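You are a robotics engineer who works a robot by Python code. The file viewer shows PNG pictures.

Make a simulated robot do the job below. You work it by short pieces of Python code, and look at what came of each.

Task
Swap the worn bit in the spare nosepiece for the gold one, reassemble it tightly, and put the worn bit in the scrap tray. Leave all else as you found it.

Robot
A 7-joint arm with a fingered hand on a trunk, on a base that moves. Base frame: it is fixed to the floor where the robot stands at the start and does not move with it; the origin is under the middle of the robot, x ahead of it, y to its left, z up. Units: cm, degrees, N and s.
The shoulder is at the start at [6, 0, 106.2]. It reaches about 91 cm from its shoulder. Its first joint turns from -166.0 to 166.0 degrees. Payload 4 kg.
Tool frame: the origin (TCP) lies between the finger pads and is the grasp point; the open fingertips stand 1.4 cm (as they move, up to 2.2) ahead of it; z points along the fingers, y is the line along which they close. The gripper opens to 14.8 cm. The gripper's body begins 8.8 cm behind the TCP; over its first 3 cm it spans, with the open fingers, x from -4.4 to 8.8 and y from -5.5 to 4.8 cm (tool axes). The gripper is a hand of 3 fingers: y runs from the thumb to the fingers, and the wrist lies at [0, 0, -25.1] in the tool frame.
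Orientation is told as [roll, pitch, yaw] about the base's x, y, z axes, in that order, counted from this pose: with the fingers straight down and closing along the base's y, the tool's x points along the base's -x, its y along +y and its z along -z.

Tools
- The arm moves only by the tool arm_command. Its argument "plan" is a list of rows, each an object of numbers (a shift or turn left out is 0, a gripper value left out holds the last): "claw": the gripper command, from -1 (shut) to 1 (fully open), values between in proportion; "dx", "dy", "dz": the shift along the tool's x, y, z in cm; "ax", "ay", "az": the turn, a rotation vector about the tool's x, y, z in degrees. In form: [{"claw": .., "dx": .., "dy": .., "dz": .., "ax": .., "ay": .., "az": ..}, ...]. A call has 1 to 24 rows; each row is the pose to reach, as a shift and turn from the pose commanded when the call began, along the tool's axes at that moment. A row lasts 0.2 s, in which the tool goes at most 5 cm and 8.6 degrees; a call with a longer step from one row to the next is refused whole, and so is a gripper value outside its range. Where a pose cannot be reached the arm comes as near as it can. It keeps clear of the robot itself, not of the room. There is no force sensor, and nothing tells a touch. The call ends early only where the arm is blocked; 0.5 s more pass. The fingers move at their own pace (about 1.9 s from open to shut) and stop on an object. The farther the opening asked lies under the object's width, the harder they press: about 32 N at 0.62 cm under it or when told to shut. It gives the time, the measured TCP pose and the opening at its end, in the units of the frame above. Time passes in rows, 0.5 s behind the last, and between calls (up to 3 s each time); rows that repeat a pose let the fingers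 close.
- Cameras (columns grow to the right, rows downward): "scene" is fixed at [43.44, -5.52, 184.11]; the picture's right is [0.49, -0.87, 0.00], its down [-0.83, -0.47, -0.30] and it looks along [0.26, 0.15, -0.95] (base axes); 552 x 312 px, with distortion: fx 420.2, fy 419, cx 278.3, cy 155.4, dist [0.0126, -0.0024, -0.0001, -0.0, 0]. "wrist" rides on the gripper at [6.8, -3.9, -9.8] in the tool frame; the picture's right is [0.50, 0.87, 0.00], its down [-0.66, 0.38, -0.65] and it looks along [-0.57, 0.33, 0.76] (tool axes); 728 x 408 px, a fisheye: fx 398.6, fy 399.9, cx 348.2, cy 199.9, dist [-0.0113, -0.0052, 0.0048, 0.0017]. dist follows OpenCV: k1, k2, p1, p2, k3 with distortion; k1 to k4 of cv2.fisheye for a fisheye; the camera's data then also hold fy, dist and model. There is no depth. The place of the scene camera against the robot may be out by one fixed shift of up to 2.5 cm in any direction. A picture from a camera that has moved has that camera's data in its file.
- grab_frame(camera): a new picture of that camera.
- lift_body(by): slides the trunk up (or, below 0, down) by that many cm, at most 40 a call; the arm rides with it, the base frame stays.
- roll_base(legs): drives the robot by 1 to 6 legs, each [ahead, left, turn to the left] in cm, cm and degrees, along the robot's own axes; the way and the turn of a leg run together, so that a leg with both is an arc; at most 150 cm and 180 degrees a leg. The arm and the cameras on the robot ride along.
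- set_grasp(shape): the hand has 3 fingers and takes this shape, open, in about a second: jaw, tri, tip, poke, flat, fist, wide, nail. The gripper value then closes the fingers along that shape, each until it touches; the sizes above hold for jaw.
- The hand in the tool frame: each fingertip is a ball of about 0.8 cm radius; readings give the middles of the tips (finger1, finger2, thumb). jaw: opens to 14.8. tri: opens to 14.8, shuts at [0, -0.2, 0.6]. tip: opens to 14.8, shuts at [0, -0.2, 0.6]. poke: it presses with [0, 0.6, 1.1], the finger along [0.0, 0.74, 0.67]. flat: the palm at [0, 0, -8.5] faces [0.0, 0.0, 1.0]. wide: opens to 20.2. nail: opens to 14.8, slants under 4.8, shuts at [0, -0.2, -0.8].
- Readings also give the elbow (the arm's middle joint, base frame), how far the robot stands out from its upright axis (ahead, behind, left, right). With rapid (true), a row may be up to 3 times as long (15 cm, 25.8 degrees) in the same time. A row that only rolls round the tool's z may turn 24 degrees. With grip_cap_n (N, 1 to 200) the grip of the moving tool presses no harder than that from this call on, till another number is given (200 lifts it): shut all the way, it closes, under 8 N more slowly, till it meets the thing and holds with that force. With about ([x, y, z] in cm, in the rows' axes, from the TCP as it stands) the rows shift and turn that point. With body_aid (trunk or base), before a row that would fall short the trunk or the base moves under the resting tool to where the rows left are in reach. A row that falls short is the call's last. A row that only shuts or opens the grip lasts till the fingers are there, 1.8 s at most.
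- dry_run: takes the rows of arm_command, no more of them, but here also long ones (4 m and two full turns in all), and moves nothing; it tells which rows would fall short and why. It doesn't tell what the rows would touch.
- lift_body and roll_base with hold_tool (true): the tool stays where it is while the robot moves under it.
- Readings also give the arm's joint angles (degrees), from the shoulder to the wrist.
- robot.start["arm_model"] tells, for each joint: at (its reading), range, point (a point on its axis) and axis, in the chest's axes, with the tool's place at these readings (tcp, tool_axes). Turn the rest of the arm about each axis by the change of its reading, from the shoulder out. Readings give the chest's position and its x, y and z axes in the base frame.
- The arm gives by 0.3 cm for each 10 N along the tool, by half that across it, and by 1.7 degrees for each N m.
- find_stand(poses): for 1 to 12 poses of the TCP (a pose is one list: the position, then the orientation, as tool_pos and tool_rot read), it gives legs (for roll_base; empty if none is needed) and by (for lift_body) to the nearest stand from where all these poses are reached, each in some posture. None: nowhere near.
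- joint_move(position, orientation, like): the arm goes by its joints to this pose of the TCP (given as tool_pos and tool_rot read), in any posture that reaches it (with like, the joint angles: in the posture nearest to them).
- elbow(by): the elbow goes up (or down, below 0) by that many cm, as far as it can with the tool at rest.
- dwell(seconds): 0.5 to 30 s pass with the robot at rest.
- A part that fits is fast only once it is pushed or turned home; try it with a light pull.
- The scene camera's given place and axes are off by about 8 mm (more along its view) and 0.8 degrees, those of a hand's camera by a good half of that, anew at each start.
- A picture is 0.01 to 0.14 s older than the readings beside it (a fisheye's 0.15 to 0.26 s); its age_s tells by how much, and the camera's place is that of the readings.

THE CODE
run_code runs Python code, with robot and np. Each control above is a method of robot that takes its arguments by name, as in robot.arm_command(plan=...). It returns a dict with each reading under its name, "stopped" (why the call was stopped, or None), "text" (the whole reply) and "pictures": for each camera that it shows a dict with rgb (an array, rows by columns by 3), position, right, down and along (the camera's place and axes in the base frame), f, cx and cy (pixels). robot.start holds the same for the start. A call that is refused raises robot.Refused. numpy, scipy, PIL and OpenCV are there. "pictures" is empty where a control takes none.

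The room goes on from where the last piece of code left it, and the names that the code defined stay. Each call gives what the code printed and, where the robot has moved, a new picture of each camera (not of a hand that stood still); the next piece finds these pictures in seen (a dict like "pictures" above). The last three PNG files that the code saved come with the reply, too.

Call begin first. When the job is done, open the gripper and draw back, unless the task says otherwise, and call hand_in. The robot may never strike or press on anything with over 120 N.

Request:
begin()

```text
The code runs in /workdir/runs/start0.
time_s: 0.0
tool_pos: [32.81, -12.6, 113.7]
tool_rot: [0.0, 0.0, 0.0]
width: 14.79
shape: jaw
fingertips: [[7.11, 4.05, 0.59], [-7.08, 4.17, 0.67], [-0.03, -8.22, 0.6]]
joint angles: [13.3, -11.2, -10.0, 109.2, -1.9, 81.8, -112.8]
elbow: [2.97, -0.03, 140.0]
trunk travel left (down, up): [-49.7, 9.3]
robot x, y, heading: [0.41, -0.3, 0.2]
stands out: [41.1, 28.5, 34.1, 26.1]
chest position: [-0.09, 0.11, 106.16]
chest axes: [[1.0, 0.0, 0.0], [0.0, 1.0, 0.0], [0.0, 0.0, 1.0]]
at 0 s; pictures: scene, wrist
```

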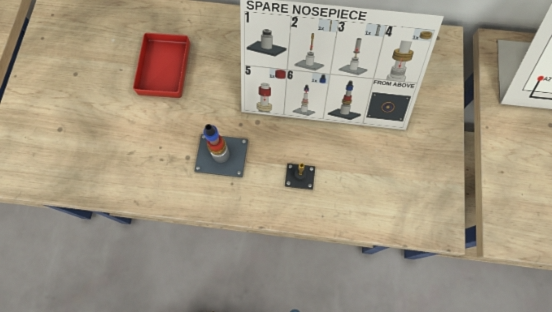

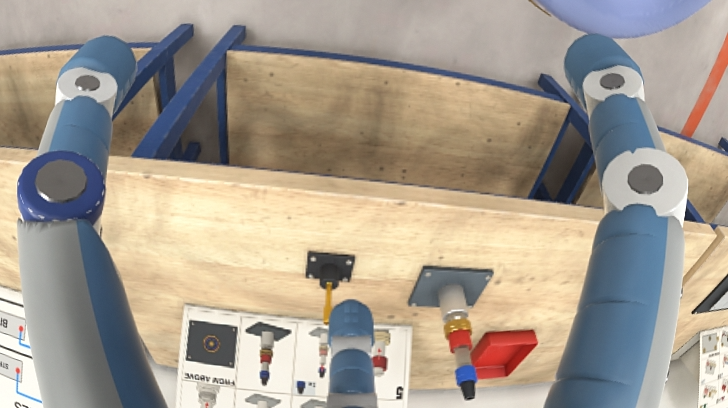

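```python
from PIL import Image
import cv2
print({k:v for k,v in robot.start.items() if k not in('pictures','text')})
P=robot.start['pictures']
for k,v in P.items():
    print(k,{a:b for a,b in v.items() if a!='rgb'})
def crop(p,box,s,name):
    im=Image.fromarray(p['rgb'] if isinstance(p,dict) else p).crop(box)
    im=im.resize((int(im.width*s),int(im.height*s)),Image.LANCZOS); im.save(name)
crop(P['scene'],(230,0,450,135),6,'a.png')
crop(P['scene'],(170,100,340,210),7,'b.png')
crop(P['wrist'],(170,230,560,408),3.5,'c.png')
```

```text
{'stopped': None, 'time_s': 0.0, 'tool_pos': [32.81, -12.6, 113.7], 'tool_rot': [0.0, 0.0, 0.0], 'width': 14.79, 'shape': 'jaw', 'fingertips': [[7.11, 4.05, 0.59], [-7.08, 4.17, 0.67], [-0.03, -8.22, 0.6]], 'joint angles': [13.3, -11.2, -10.0, 109.2, -1.9, 81.8, -112.8], 'elbow': [2.97, -0.03, 140.0], 'trunk travel left (down, up)': [-49.7, 9.3], 'robot x, y, heading': [0.41, -0.3, 0.2], 'stands out': [41.1, 28.5, 34.1, 26.1], 'chest position': [-0.09, 0.11, 106.16], 'chest axes': [[1.0, 0.0, 0.0], [0.0, 1.0, 0.0], [0.0, 0.0, 1.0]], 'arm_model': {'at': [13.28, -11.19, -9.96, 109.23, -1.95, 81.81, -112.78], 'range': [[-164.0, 164.0], [-84.0, 118.0], [-147.0, 147.0], [2.0, 147.0], [-164.0, 164.0], [-115.0, 115.0], [-172.0, 172.0]], 'point': [[6.0, 0.0, -16.17], [6.0, 0.0, 0.02], [4.09, 0.45, 9.93], [2.93, 0.07, 33.74], [12.81, -4.21, 35.87], [32.88, -12.64, 32.74], [32.87, -12.64, 25.74]], 'axis': [[0.0, 0.0, -1.0], [0.2298, 0.9732, 0.0], [-0.1889, 0.0446, 0.981], [0.3914, 0.9196, 0.0336], [0.9126, -0.3832, -0.1426], [0.3872, 0.922, 0.0], [-0.0002, 0.0001, -1.0]], 'slides': [False, False, False, False, False, False, False], 'tcp': [32.87, -12.64, 7.67], 'tool_axes': [[-1.0, 0.0, 0.0002], [0.0, 1.0, 0.0001], [-0.0002, 0.0001, -1.0]]}}
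scene {'position': array([ 43.44,  -5.52, 184.11]), 'right': array([ 0.489 , -0.8723,  0.    ]), 'down': array([-0.8322, -0.4666, -0.2996]), 'along': array([ 0.2613,  0.1465, -0.9541]), 'f': 420.2, 'cx': 278.3, 'cy': 155.4, 'fy': 419.0, 'dist': array([ 0.0126, -0.0024, -0.0001, -0.    ,  0.    ]), 'model': 'radial', 'age_s': 0.025}
wrist {'position': array([ 26.05, -16.45, 123.54]), 'right': array([-5.001e-01,  8.659e-01, -6.000e-04]), 'down': array([0.6554, 0.379 , 0.6533]), 'along': array([ 0.566 ,  0.3264, -0.757 ]), 'f': 398.6, 'cx': 348.2, 'cy': 199.9, 'fy': 399.9, 'dist': array([-0.0113, -0.0052,  0.0048,  0.0017]), 'model': 'fisheye', 'age_s': 0.209}
at 0 s; pictures: a.png, b.png, c.png
```

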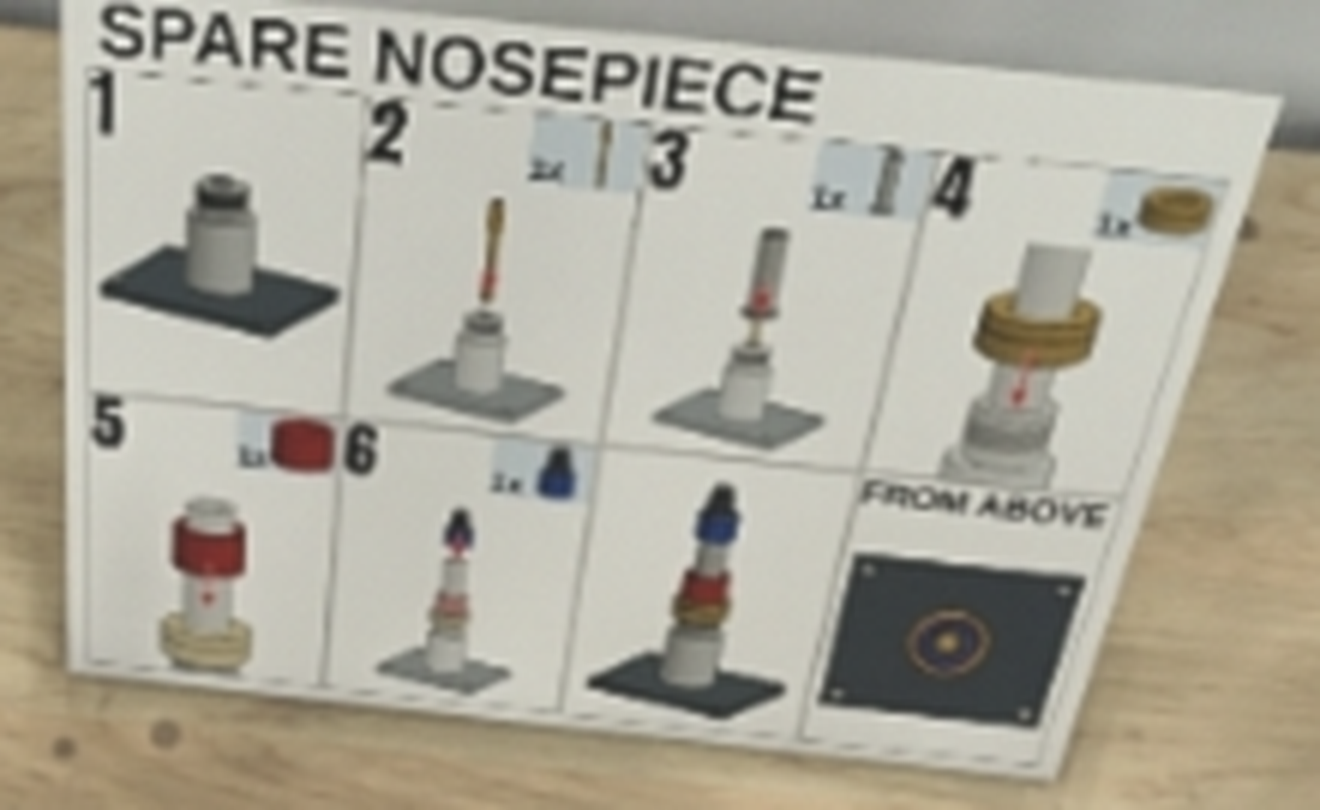

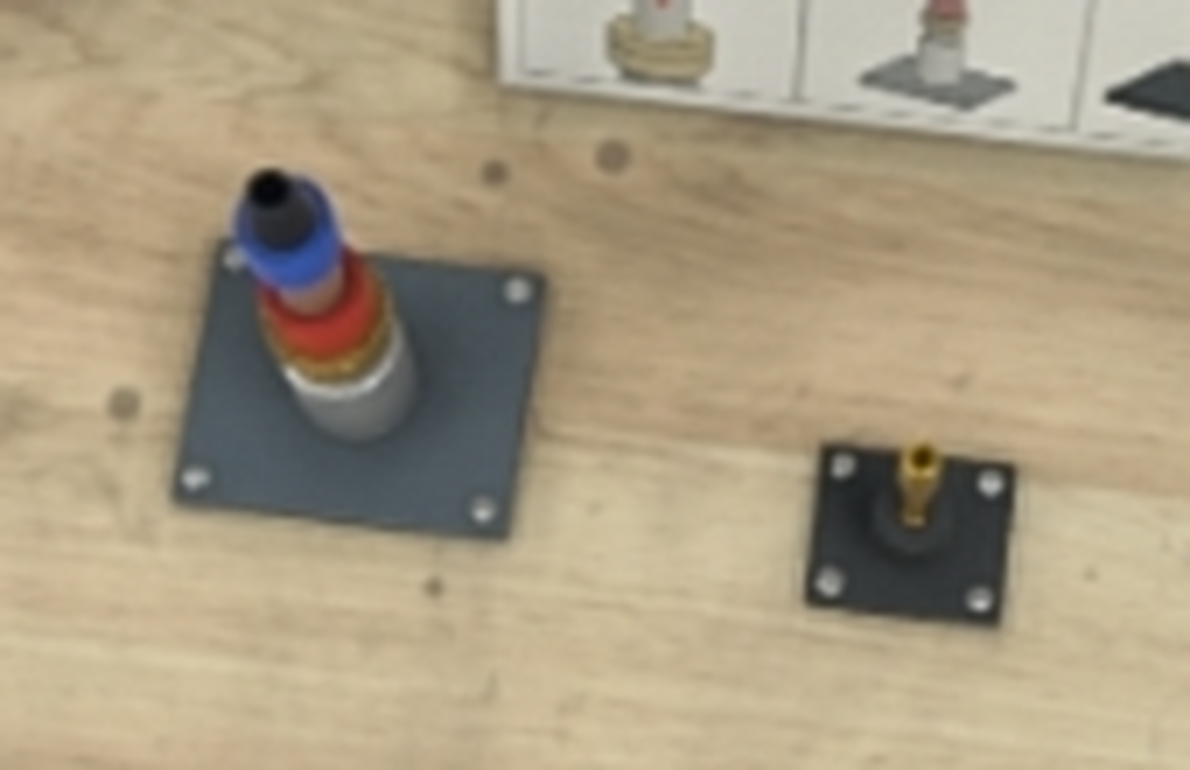

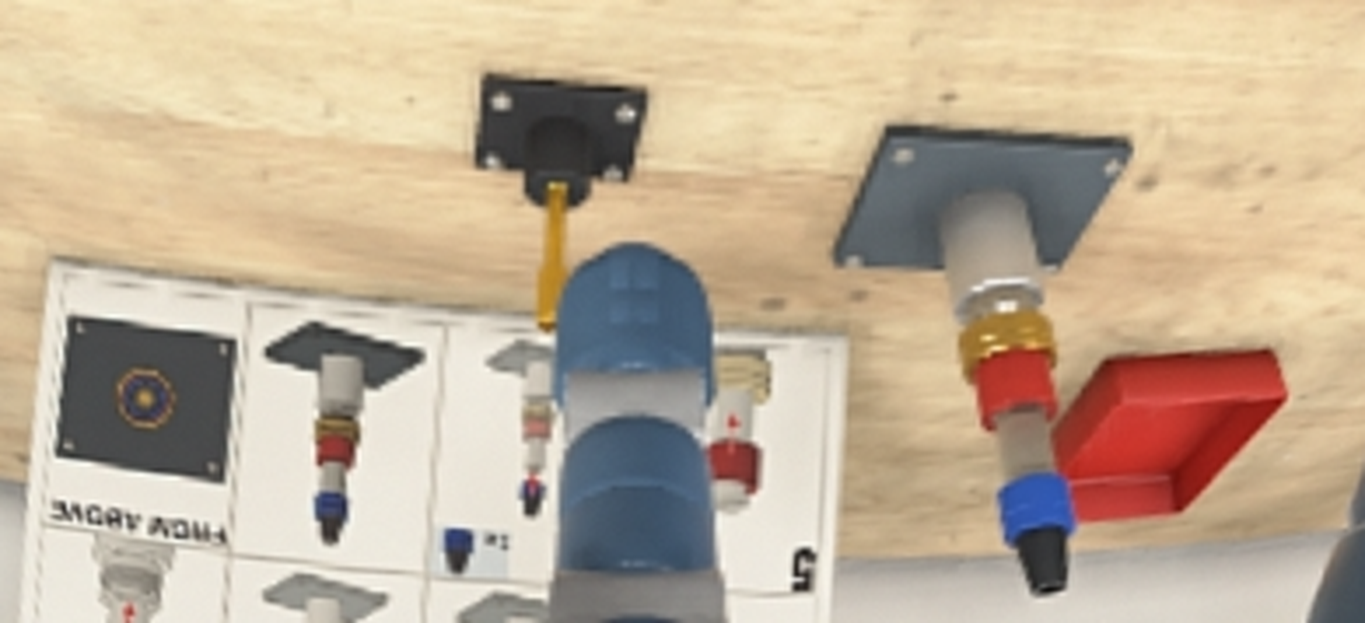

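```python
from scipy.spatial.transform import Rotation as Rot
np.set_printoptions(precision=2,suppress=True,linewidth=150)
def Km(p): return np.array([[p['f'],0,p['cx']],[0,p['fy'],p['cy']],[0,0,1.]])
def Rc(p): return np.array([p['right'],p['down'],p['along']]).T
def ray(p,u,v):
    pt=np.array([[[u,v]]],float)
    if p['model']=='fisheye': n=cv2.fisheye.undistortPoints(pt,Km(p),np.array(p['dist'],float))[0,0]
    else: n=cv2.undistortPoints(pt,Km(p),np.array(p['dist'],float))[0,0]
    d=Rc(p)@np.array([n[0],n[1],1]); return np.array(p['position'],float),d/np.linalg.norm(d)
def proj(p,X):
    X=np.atleast_2d(np.array(X,float)); c=(X-p['position'])@Rc(p)
    if p['model']=='fisheye':
        r=np.hypot(c[:,0],c[:,1]); th=np.arctan2(r,c[:,2]); k=p['dist']
        td=th*(1+k[0]*th**2+k[1]*th**4+k[2]*th**6+k[3]*th**8)
        return np.stack([p['f']*td*c[:,0]/r+p['cx'],p['fy']*td*c[:,1]/r+p['cy']],1)
    return cv2.projectPoints(c,np.zeros(3),np.zeros(3),Km(p),np.array(p['dist'],float))[0][:,0]
def tri(obs):
    A=np.zeros((3,3));b=np.zeros(3);rs=[]
    for p,u,v in obs:
        o,d=ray(p,u,v);M=np.eye(3)-np.outer(d,d);A+=M;b+=M@o;rs.append((o,M))
    X=np.linalg.solve(A,b); return X,[round(float(np.linalg.norm(M@(X-o))),2) for o,M in rs]
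def onz(p,u,v,z):
    o,d=ray(p,u,v); return o+d*(z-o[2])/d[2]
S,W=P['scene'],P['wrist']
def s(u,v): return (S,170+u/7-.5,100+v/7-.5)
def w(u,v): return (W,170+u/3.5-.5,230+v/3.5-.5)
for n,a,b in [('nose top',s(268,187),w(1048,588)),('bit top',s(922,458),w(547,325)),('plate screw near-left',s(195,478),w(1115,166)),('plate screw near right',s(483,510),w(903,155)),('far right',s(517,290),w(853,262)),('small nl',s(830,582),w(626,112)),('small nr',s(980,600),w(501,101)),('small fr',s(990,483),w(491,162)),('board bl',s(500,85),w(848,338))]:
    print(n,*tri([a,b]))
```

```text
nose top [ 62.93  22.72 104.91] [0.9, 0.9]
bit top [67.97  3.35 95.12] [0.79, 0.79]
plate screw near-left [57.05 25.53 86.81] [1.04, 1.04]
plate screw near right [61.09 16.44 86.5 ] [0.98, 0.98]
far right [68.64 19.5  86.5 ] [0.92, 0.92]
small nl [65.01  4.96 85.81] [0.94, 0.94]
small nr [67.07  0.19 85.7 ] [0.92, 0.92]
small fr [71.01  1.76 85.62] [0.81, 0.81]
board bl [75.27 24.26 85.85] [0.96, 0.96]
at 0 s; pictures: none, as the robot has not moved
```

```python
for n,uv in [('edge L',(0,202)),('edge M',(276,233)),('edge R',(463,255)),('back R',(463,27)),('tray1',(143,33)),('tray2',(189,36)),('tray3',(183,97)),('tray4',(134,94)),('board bl',(241,112)),('board br',(406,129))]:
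    print(n,onz(S,*uv,85.3))
print(onz(W,640,30,0),onz(W,640,30,20),onz(W,640,30,35))
print(robot.find_stand(poses=[[63,21,118,0,0,0],[63,21,90,0,0,0],[68,3,95,0,0,0],[80,48,95,0,0,0]]))
crop(S,(0,0,552,312),2.5,'a.png');crop(W,(0,0,728,408),2,'b.png')
```

```text
edge L [28.12 61.5  85.3 ]
edge M [53.67  0.83 85.3 ]
edge R [ 70.27 -38.91  85.3 ]
back R [127.02 -16.19  85.3 ]
tray1 [82.97 58.62 85.3 ]
tray2 [88.28 47.28 85.3 ]
tray3 [72.29 38.79 85.3 ]
tray4 [66.82 50.25 85.3 ]
board bl [75.99 23.62 85.3 ]
board br [ 92.26 -14.91  85.3 ]
[-7.46 88.95  0.  ] [-2.04 71.89 20.  ] [ 2.03 59.09 35.  ]
{'stopped': None, 'text': 'legs: [[22.5, 15.0, 0.0], [0.0, 0.0, 15.0]]\nby: 0.0', 'legs': [[22.5, 15.0, 0.0], [0.0, 0.0, 15.0]], 'by': 0.0, 'pictures': {}}
at 0 s; pictures: scene, wrist, a.png, b.png
```

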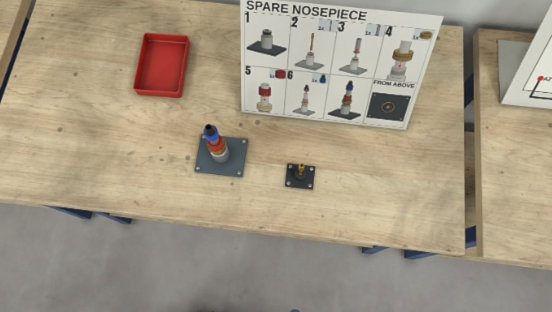

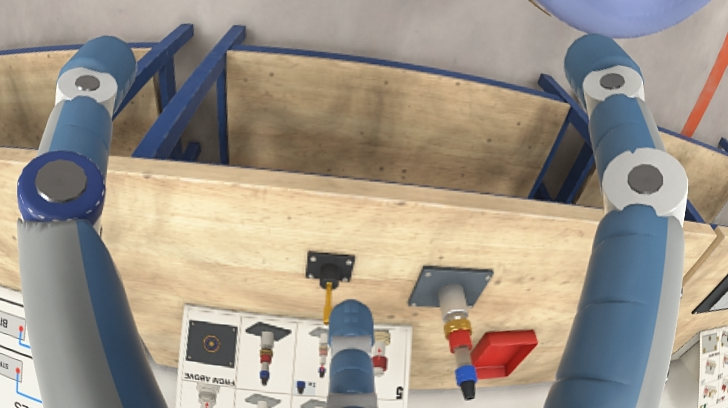

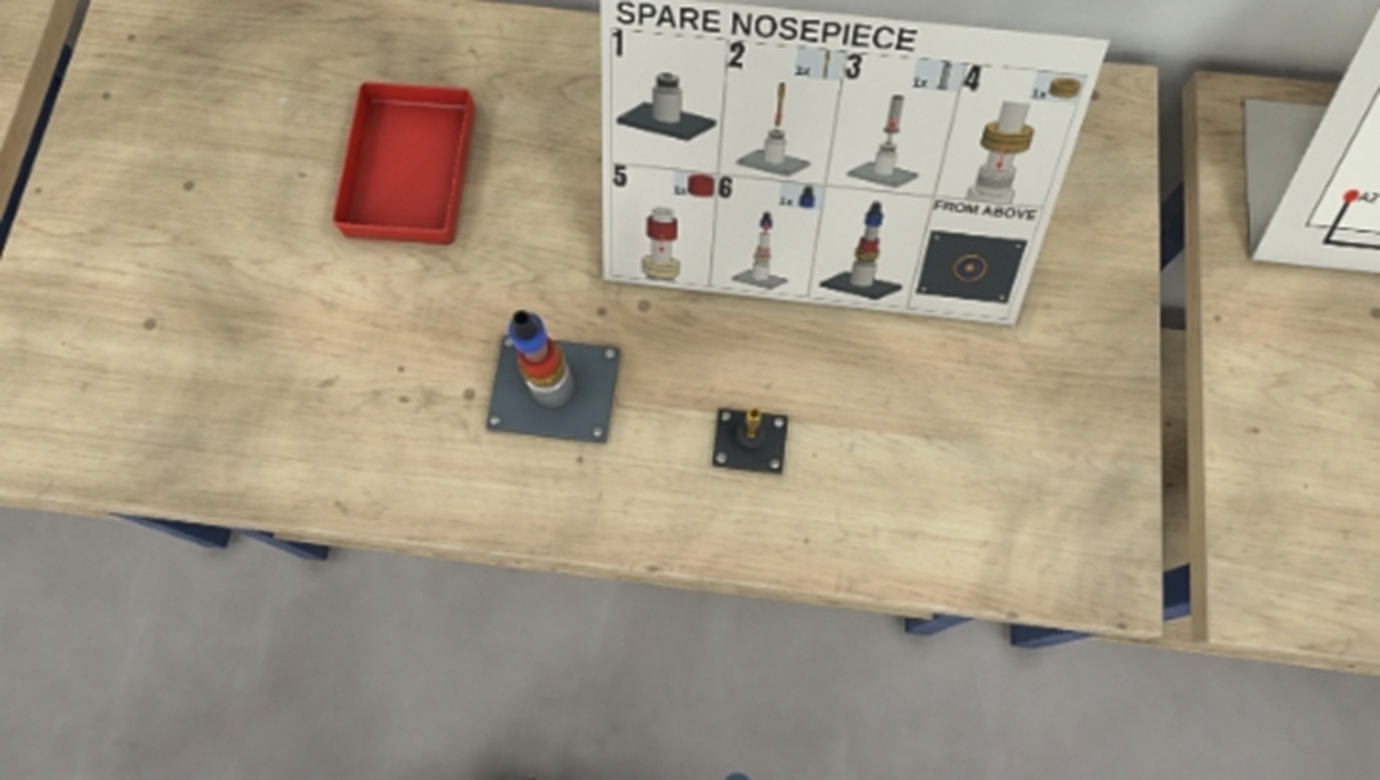

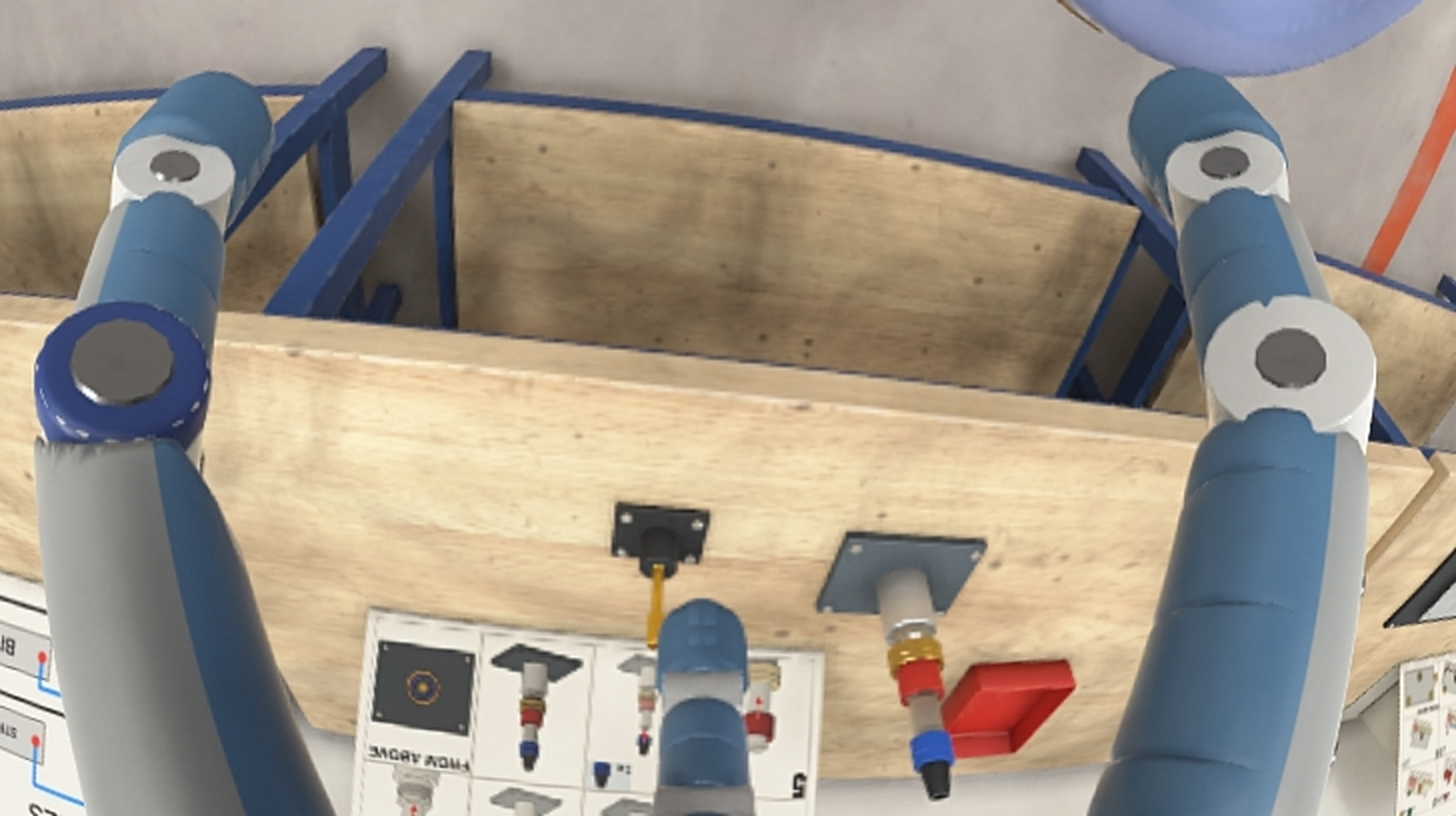

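```python
R0=np.diag([-1.,1,-1])
def Rof(rpy): return Rot.from_euler('xyz',rpy,degrees=True).as_matrix()@R0
def rpyof(R): return Rot.from_matrix(R@R0.T).as_euler('xyz',degrees=True)
last={}
def upd(r):
    global last
    if 'tool_pos' in r: last=r
    return r
def show(r=None):
    r=r or last
    print({k:r.get(k) for k in ['stopped','time_s','tool_pos','tool_rot','width','fingertips','joint angles']})
r=upd(robot.lift_body(by=7)); show()
r=upd(robot.roll_base(legs=[[0,0,22.6],[16.5,-7.5,0]])); print(r['text'])
```

```text
{'stopped': None, 'time_s': 1.4, 'tool_pos': [32.91, -12.57, 120.72], 'tool_rot': [0.0, 0.0, 0.0], 'width': 14.79, 'fingertips': [[7.11, 4.05, 0.59], [-7.08, 4.17, 0.67], [-0.03, -8.22, 0.6]], 'joint angles': [13.2, -11.2, -10.0, 109.4, -2.0, 81.7, -112.8]}
time_s: 4.8
tool_pos: [53.29, 0.47, 120.74]
tool_rot: [0.0, 0.0, 22.8]
width: 14.79
shape: jaw
fingertips: [[7.11, 4.05, 0.59], [-7.08, 4.17, 0.67], [-0.03, -8.22, 0.6]]
joint angles: [13.2, -11.2, -10.0, 109.3, -2.0, 81.8, -112.8]
elbow: [20.84, 0.76, 147.03]
trunk travel left (down, up): [-56.7, 2.3]
robot x, y, heading: [18.2, -0.67, 22.6]
stands out: [41.1, 33.7, 34.1, 29.3]
chest position: [18.09, -0.48, 113.17]
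chest axes: [[0.9228, 0.3852, 0.0001], [-0.3852, 0.9228, -0.0001], [-0.0001, 0.0, 1.0]]
at 5 s; pictures: scene, wrist
```

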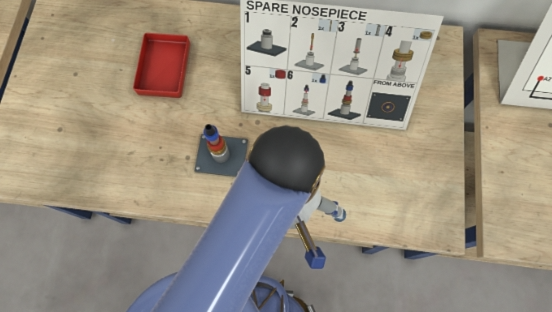

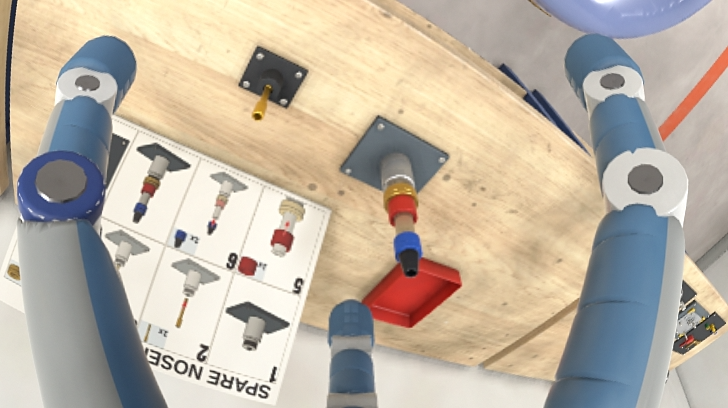

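```python
class G: pass
g=G(); g.p=np.array(last['tool_pos']); g.R=Rof(last['tool_rot']); g.claw=1.0
shots=[]
def sync():
    g.p=np.array(last['tool_pos'],float); g.R=Rof(last['tool_rot'])
def row(p,R,claw=None):
    d=g.R.T@(np.array(p)-g.p); a=Rot.from_matrix(g.R.T@R).as_rotvec(degrees=True)
    r=dict(dx=float(d[0]),dy=float(d[1]),dz=float(d[2]),ax=float(a[0]),ay=float(a[1]),az=float(a[2]))
    if claw is not None: r['claw']=float(claw)
    return r
def interp(p0,Ra,p1,Rb,step,astep):
    rv=Rot.from_matrix(Ra.T@Rb).as_rotvec(); n=max(1,int(np.ceil(max(np.linalg.norm(p1-p0)/step,np.degrees(np.linalg.norm(rv))/astep))))
    return [(p0+(p1-p0)*i/n,Ra@Rot.from_rotvec(rv*i/n).as_matrix()) for i in range(1,n+1)]
def run(poses,claw=None,**kw):
    r=None
    while poses:
        ch=[]
        for q in poses[:24]:
            if np.degrees(Rot.from_matrix(g.R.T@q[1]).magnitude())>170: break
            ch.append(q)
        poses=poses[len(ch):]
        r=upd(robot.arm_command(plan=[row(p,R,claw) for p,R in ch],**kw))
        if claw is not None: g.claw=claw
        if r['stopped']:
            print('STOPPED',r['text']); sync(); return r
        g.p,g.R=np.array(ch[-1][0],float),ch[-1][1]
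    return r
def go(p=None,R=None,step=3.5,astep=7,claw=None,**kw):
    p=g.p if p is None else np.array(p,float); R=g.R if R is None else R
    if np.shape(R)==(3,): R=Rof(R)
    return run(interp(g.p,g.R,p,R,step,astep),claw,**kw)
def dry(p,R):
    if np.shape(R)==(3,): R=Rof(R)
    return robot.dry_run(plan=[row(p,R)])['text']
def err():
    return np.array(last['tool_pos'])-g.p, Rot.from_matrix(Rof(last['tool_rot'])@g.R.T).as_rotvec(degrees=True)
def snap(tag=''):
    r=robot.grab_frame(camera='wrist'); upd(r); p=r['pictures']['wrist']; p['tag']=tag; p['tp']=np.array(last['tool_pos']);p['tR']=Rof(last['tool_rot']);p['cp']=g.p.copy();p['cR']=g.R.copy();p['tips']=last.get('fingertips'); shots.append(p); return p
def big(p,name='a.png',s=2,rot=True,box=None):
    im=Image.fromarray(p['rgb'] if isinstance(p,dict) else p)
    if box: im=im.crop(box)
    im=im.resize((int(im.width*s),int(im.height*s)),Image.LANCZOS)
    if rot: im=im.rotate(180)
    im.save(name)
W2=seen['wrist']
print(tri([(S,443,16),(W2,3,302)]),tri([(S,241,112),(W2,331,210)]))
print(W2['position'],W2['along'], g.R.T@(W2['position']-g.p), g.R.T@Rc(W2))
r=robot.grab_frame(camera='wrist'); print(r.keys())
```

```text
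(array([104.99,  -7.55, 111.79]), [1.32, 1.32]) (array([74.56, 23.05, 88.23]), [0.55, 0.55])
[ 48.7   -5.69 130.51] [ 0.4   0.52 -0.76] [ 6.62 -3.9  -9.77] [[ 0.5  -0.66 -0.57]
 [ 0.87  0.38  0.32]
 [ 0.   -0.65  0.76]]
dict_keys(['stopped', 'text', 'taken', 'pictures'])
at 5 s; pictures: none, as the robot has not moved
```

```python
camp=np.array([6.8,-3.9,-9.8]); camR=P['wrist']; camR=R0.T@Rc(P['wrist'])
HB=np.radians(22.8); nB=np.array([np.cos(HB),np.sin(HB),0]); tB=np.array([-np.sin(HB),np.cos(HB),0]); zB=np.array([0,0,1.])
def B(n,t,z): return n*nB+t*tB+z*zB
def toB(X): return np.array([X@nB,X@tB,X[2]])
def lookpose(c,target,roll=0):
    a=np.array(target,float)-c; a/=np.linalg.norm(a); dn=zB-a*(a@zB); dn/=np.linalg.norm(dn); rt=np.cross(dn,a)
    Rw=np.array([rt,dn,a]).T@Rot.from_euler('z',roll,degrees=True).as_matrix()
    R=Rw@camR.T; R=Rot.from_matrix(R).as_matrix(); return c-R@camp,R
p,R=lookpose(B(63,-17,117),B(88,-17,103))
print(toB(p),rpyof(R),dry(p,R))
go(p,R); show(); print(err())
a=snap('board1'); big(a,'a.png')
```

```text
[ 73.71 -17.02 110.46] [ 10.32 -17.17  -8.77] every row is in reach
fingertips at the last pose, as now bent (base frame): [[68.6, 18.0, 108.6], [82.0, 15.9, 112.8], [74.0, 4.9, 108.6]]
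{'stopped': None, 'time_s': 7.1, 'tool_pos': [74.52, 12.86, 110.33], 'tool_rot': [10.2, -17.1, -8.5], 'width': 14.79, 'fingertips': [[7.11, 4.05, 0.59], [-7.08, 4.17, 0.67], [-0.03, -8.22, 0.6]], 'joint angles': [7.4, 16.3, -6.1, 99.0, 8.7, 45.7, -78.2]}
(array([-0.03, -0.02, -0.13]), array([-0.1 ,  0.09,  0.23]))
at 7 s; pictures: scene, wrist, a.png
```

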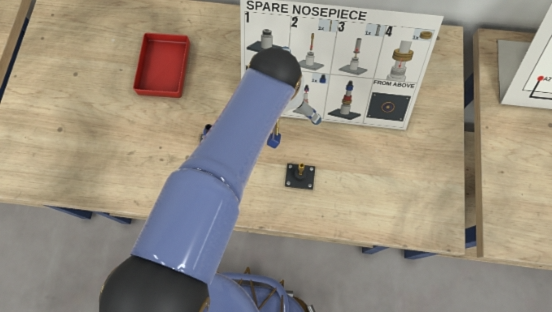

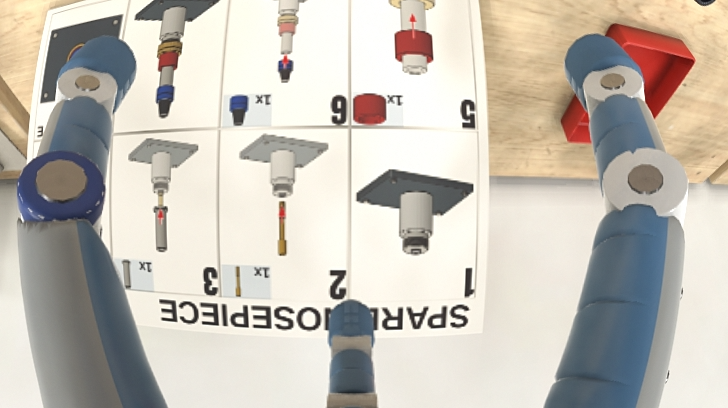

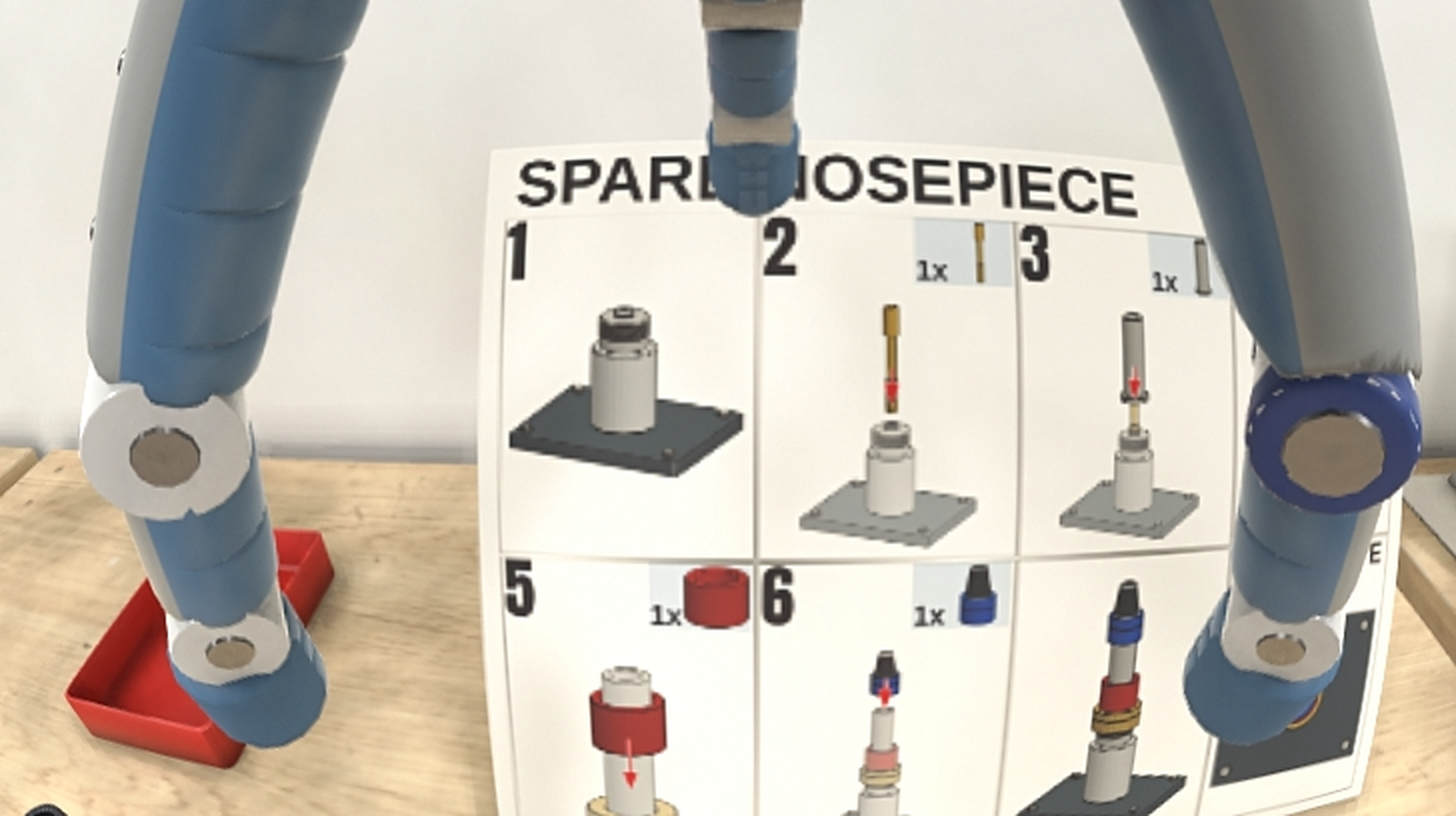

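```python
big(a,'c.png',s=5,box=(110,120,490,300))
p,R=lookpose(B(65,-35,116),B(88,-35,101))
go(p,R); a=snap('board2'); big(a,'a.png')
p,R=lookpose(B(66,-24,113),B(83,-24,93))
go(p,R); a=snap('board3'); big(a,'b.png')
```

```text
at 10 s; pictures: scene, wrist, c.png, a.png, b.png
```

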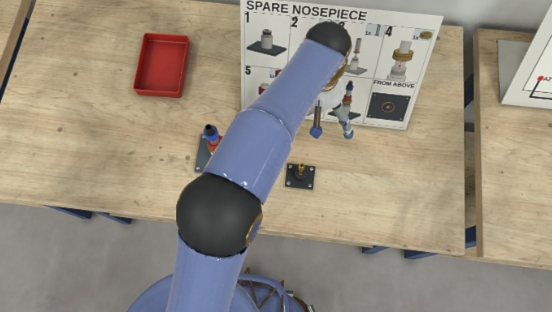

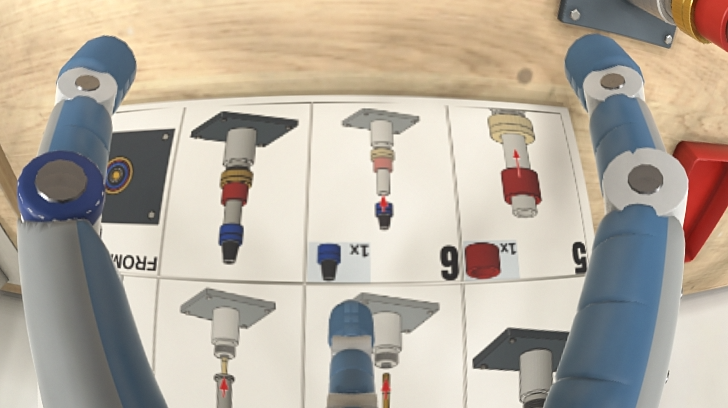

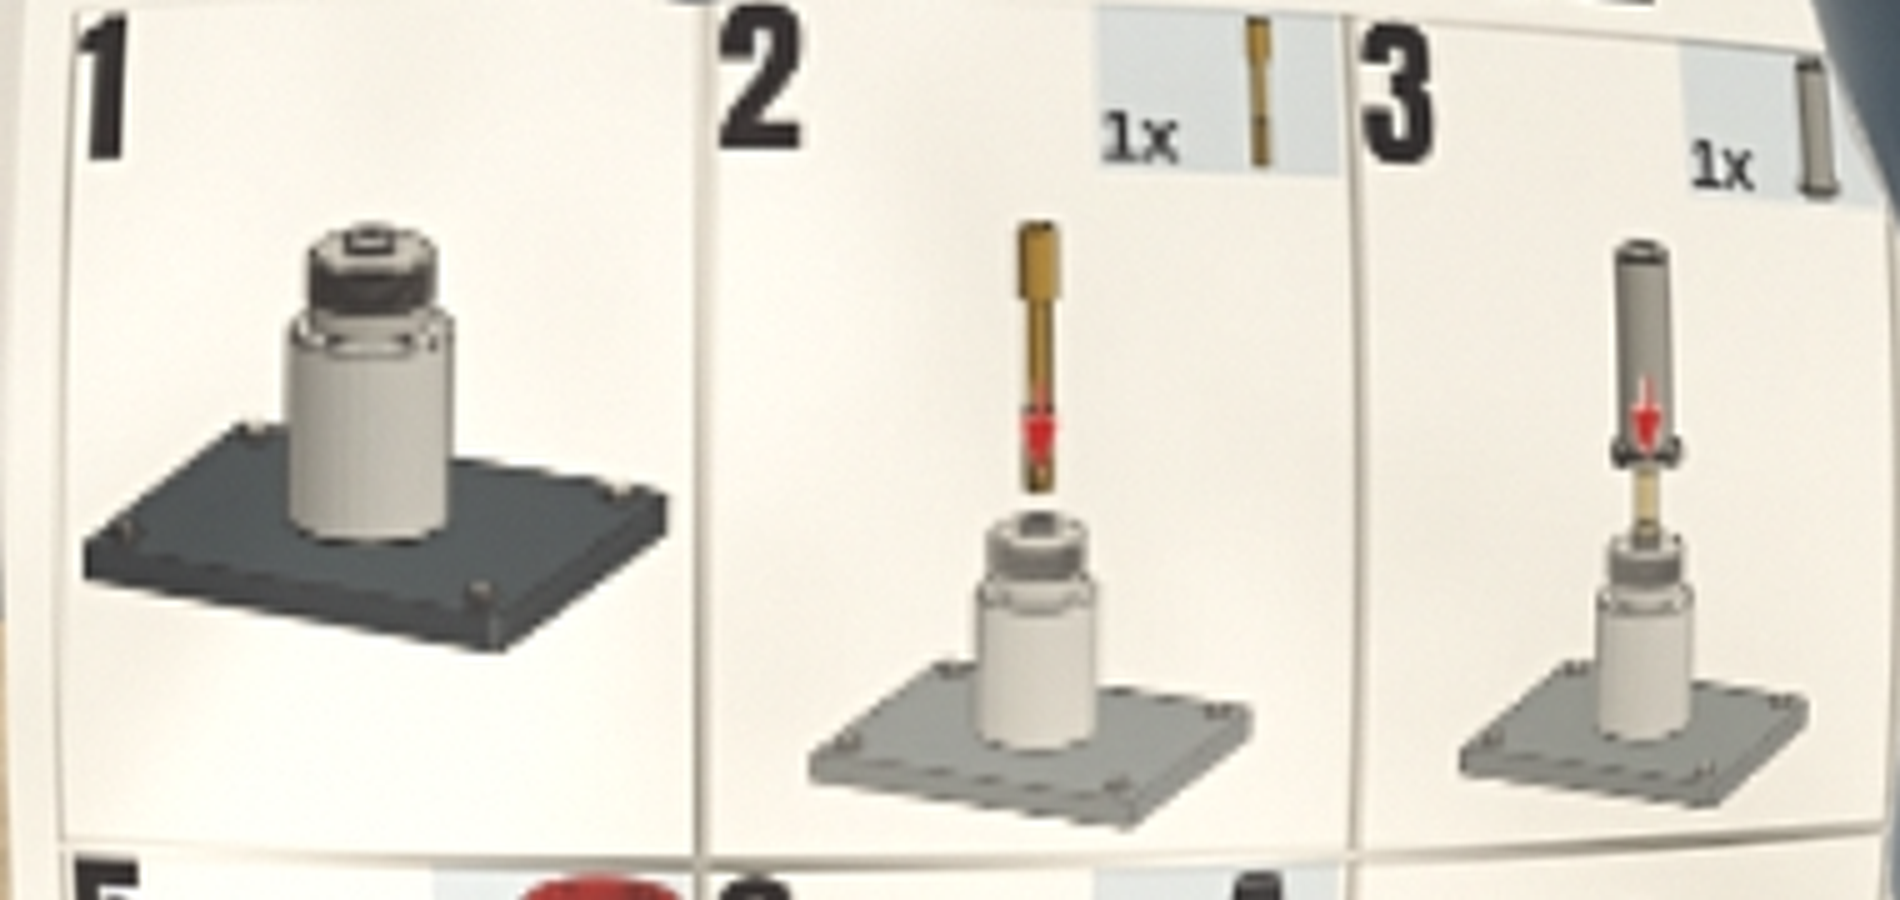

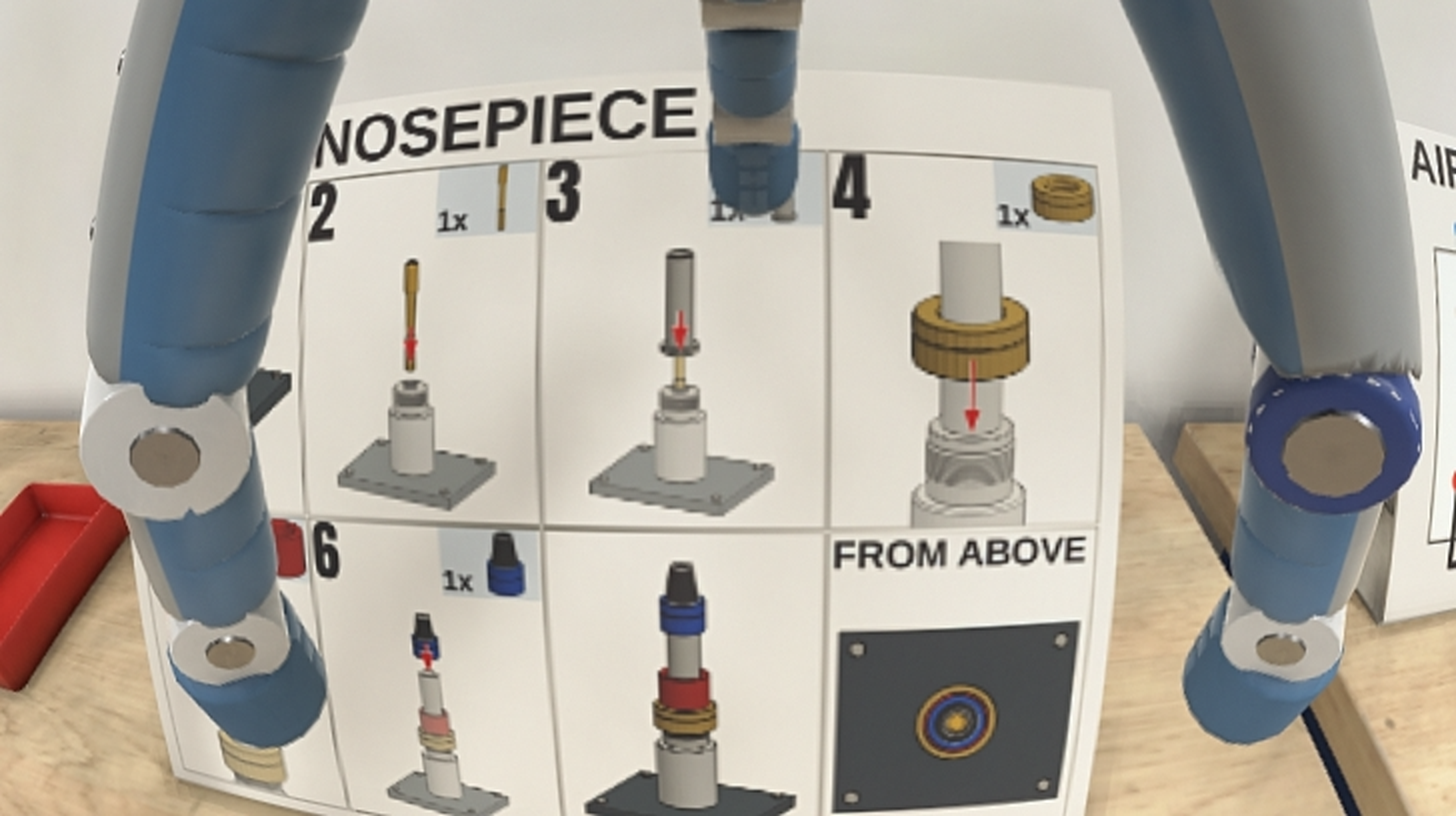

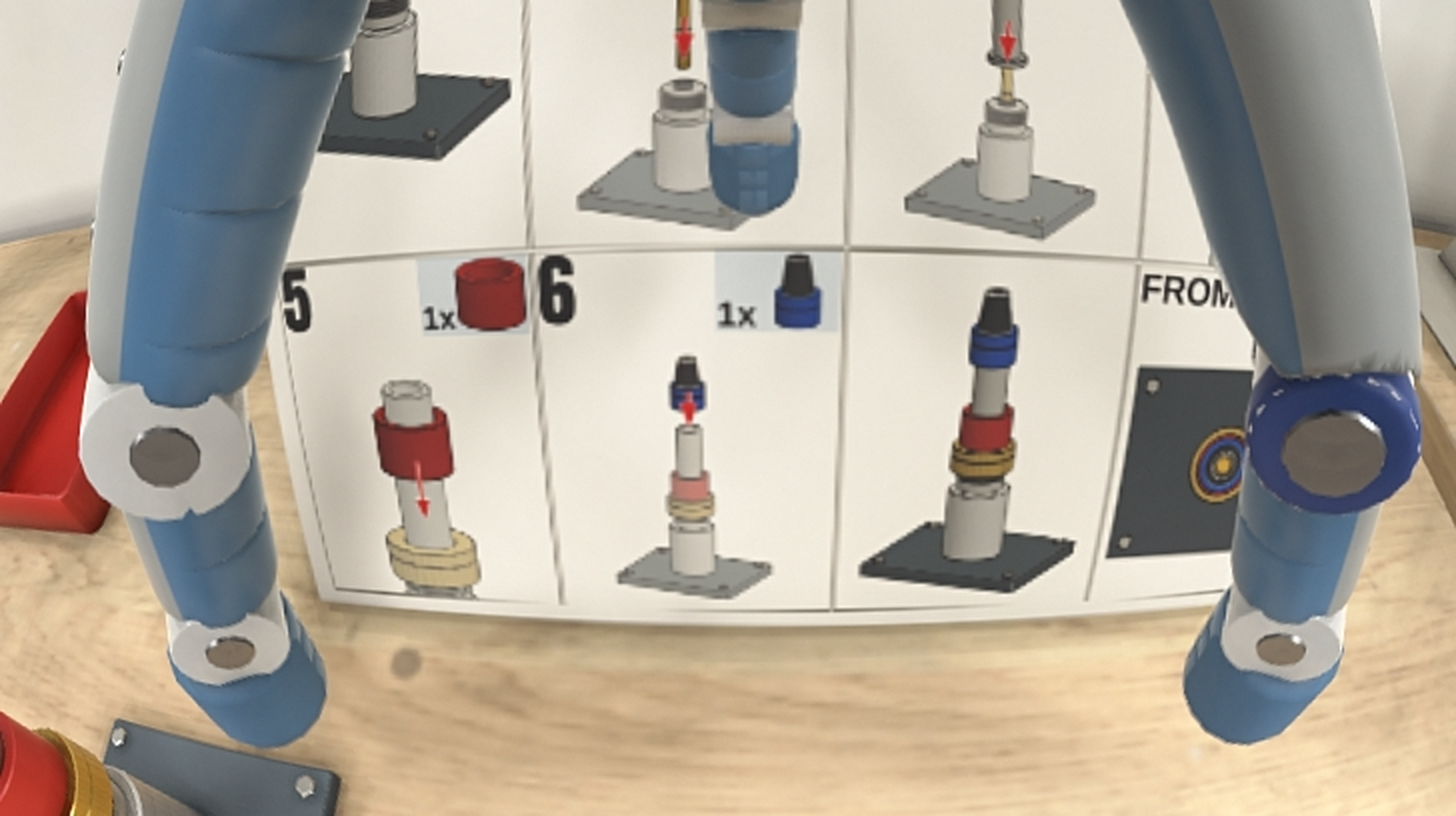

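```python
go(g.p+[0,0,14]); 
N0=np.array([62.5,21,0]); G0=np.array([68,3,0.])
def view(c,tg,tag,name=None):
    p,R=lookpose(c,tg); t=dry(p,R); print(tag,toB(p),rpyof(R),t)
    return p,R
for c,tg in [(B(47,-14,112),B(65,-10,94)),(B(52,10,110),B(66,-5,95)),(B(50,-28,106),B(64,-18,91)),(B(62,18,105),B(66,-5,95))]:
    view(c,tg,'')
```

```text
[ 55.44 -12.14 102.9 ] [ 2.48 -4.22  5.23] every row is in reach
fingertips at the last pose, as now bent (base frame): [[48.5, 13.8, 102.0], [62.6, 15.1, 103.1], [56.7, 2.2, 102.0]]
 [ 58.71   2.79 102.22] [  6.63 -11.25 -54.83] every row is in reach
fingertips at the last pose, as now bent (base frame): [[52.6, 33.4, 100.8], [60.6, 22.0, 103.6], [46.7, 20.5, 100.8]]
 [ 57.45 -22.7   97.41] [ 4.11 -7.01 28.08] every row is in reach
fingertips at the last pose, as now bent (base frame): [[53.7, 1.7, 96.3], [66.2, 8.3, 98.0], [65.8, -5.8, 96.3]]
 [63.93  6.82 99.63] [ 13.75 -22.31 -90.06] every row is in reach
fingertips at the last pose, as now bent (base frame): [[60.6, 37.8, 97.4], [60.5, 24.7, 102.8], [48.6, 30.2, 97.4]]
at 11 s; pictures: scene, wrist
```

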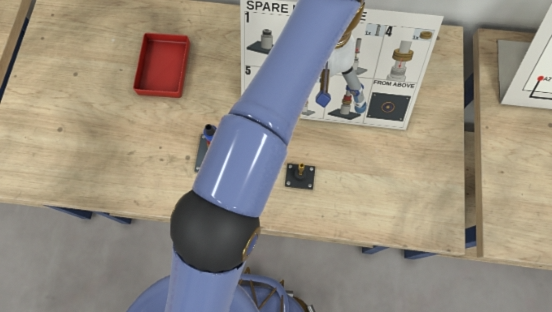

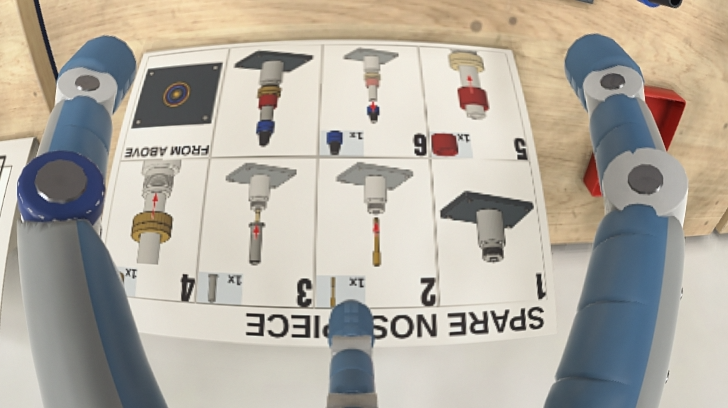

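```python
def Y(yaw): return Rof([0,0,yaw])
g.yaw=None
def yawnow(): 
    y=rpyof(g.R)[2]
    return y-360 if y>115 else y
def turn(yaw,astep=20,**kw):
    y0=yawnow(); n=max(1,int(np.ceil(abs(yaw-y0)/astep)))
    Rb=g.R.copy()
    return run([(g.p.copy(),Rb@Rot.from_euler('z',-(yaw-y0)*i/n,degrees=True).as_matrix()) for i in range(1,n+1)],**kw)
go(B(60,-12,118),Y(0))
cal=[]
go([62.5,21,118]); go([62.5,21,111])
for y in [0,60,-60,-120,-180]:
    turn(y); a=snap('cal'); cal.append(a); print(y,err(),last['joint angles'])
im=np.vstack([np.hstack([cal[0]['rgb'],cal[1]['rgb']]),np.hstack([cal[2]['rgb'],cal[3]['rgb']])]); Image.fromarray(im).save('a.png')
```

```text
0 (array([0.01, 0.17, 0.13]), array([ 0.2,  0.2, -0.1])) [-3.0, 14.5, 0.9, 97.4, -0.1, 68.2, -63.3]
60 (array([0.03, 0.  , 0.01]), array([0.05, 0.09, 0.3 ])) [0.5, 14.6, 4.9, 97.3, -1.2, 68.1, -122.9]
-60 (array([-0.02,  0.06,  0.02]), array([-0.17, -0.1 , -0.3 ])) [-11.7, 14.8, -9.6, 97.3, 2.4, 68.1, -5.6]
-120 (array([ 0.06,  0.02, -0.09]), array([-0.16,  0.32, -0.2 ])) [-17.8, 15.4, -17.1, 97.1, 4.7, 68.5, 52.5]
-180 (array([0.09, 0.04, 0.13]), array([ 0. ,  0.2, -0.3])) [-24.2, 15.9, -25.1, 97.2, 7.3, 68.6, 110.3]
at 20 s; pictures: scene, wrist, a.png
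```

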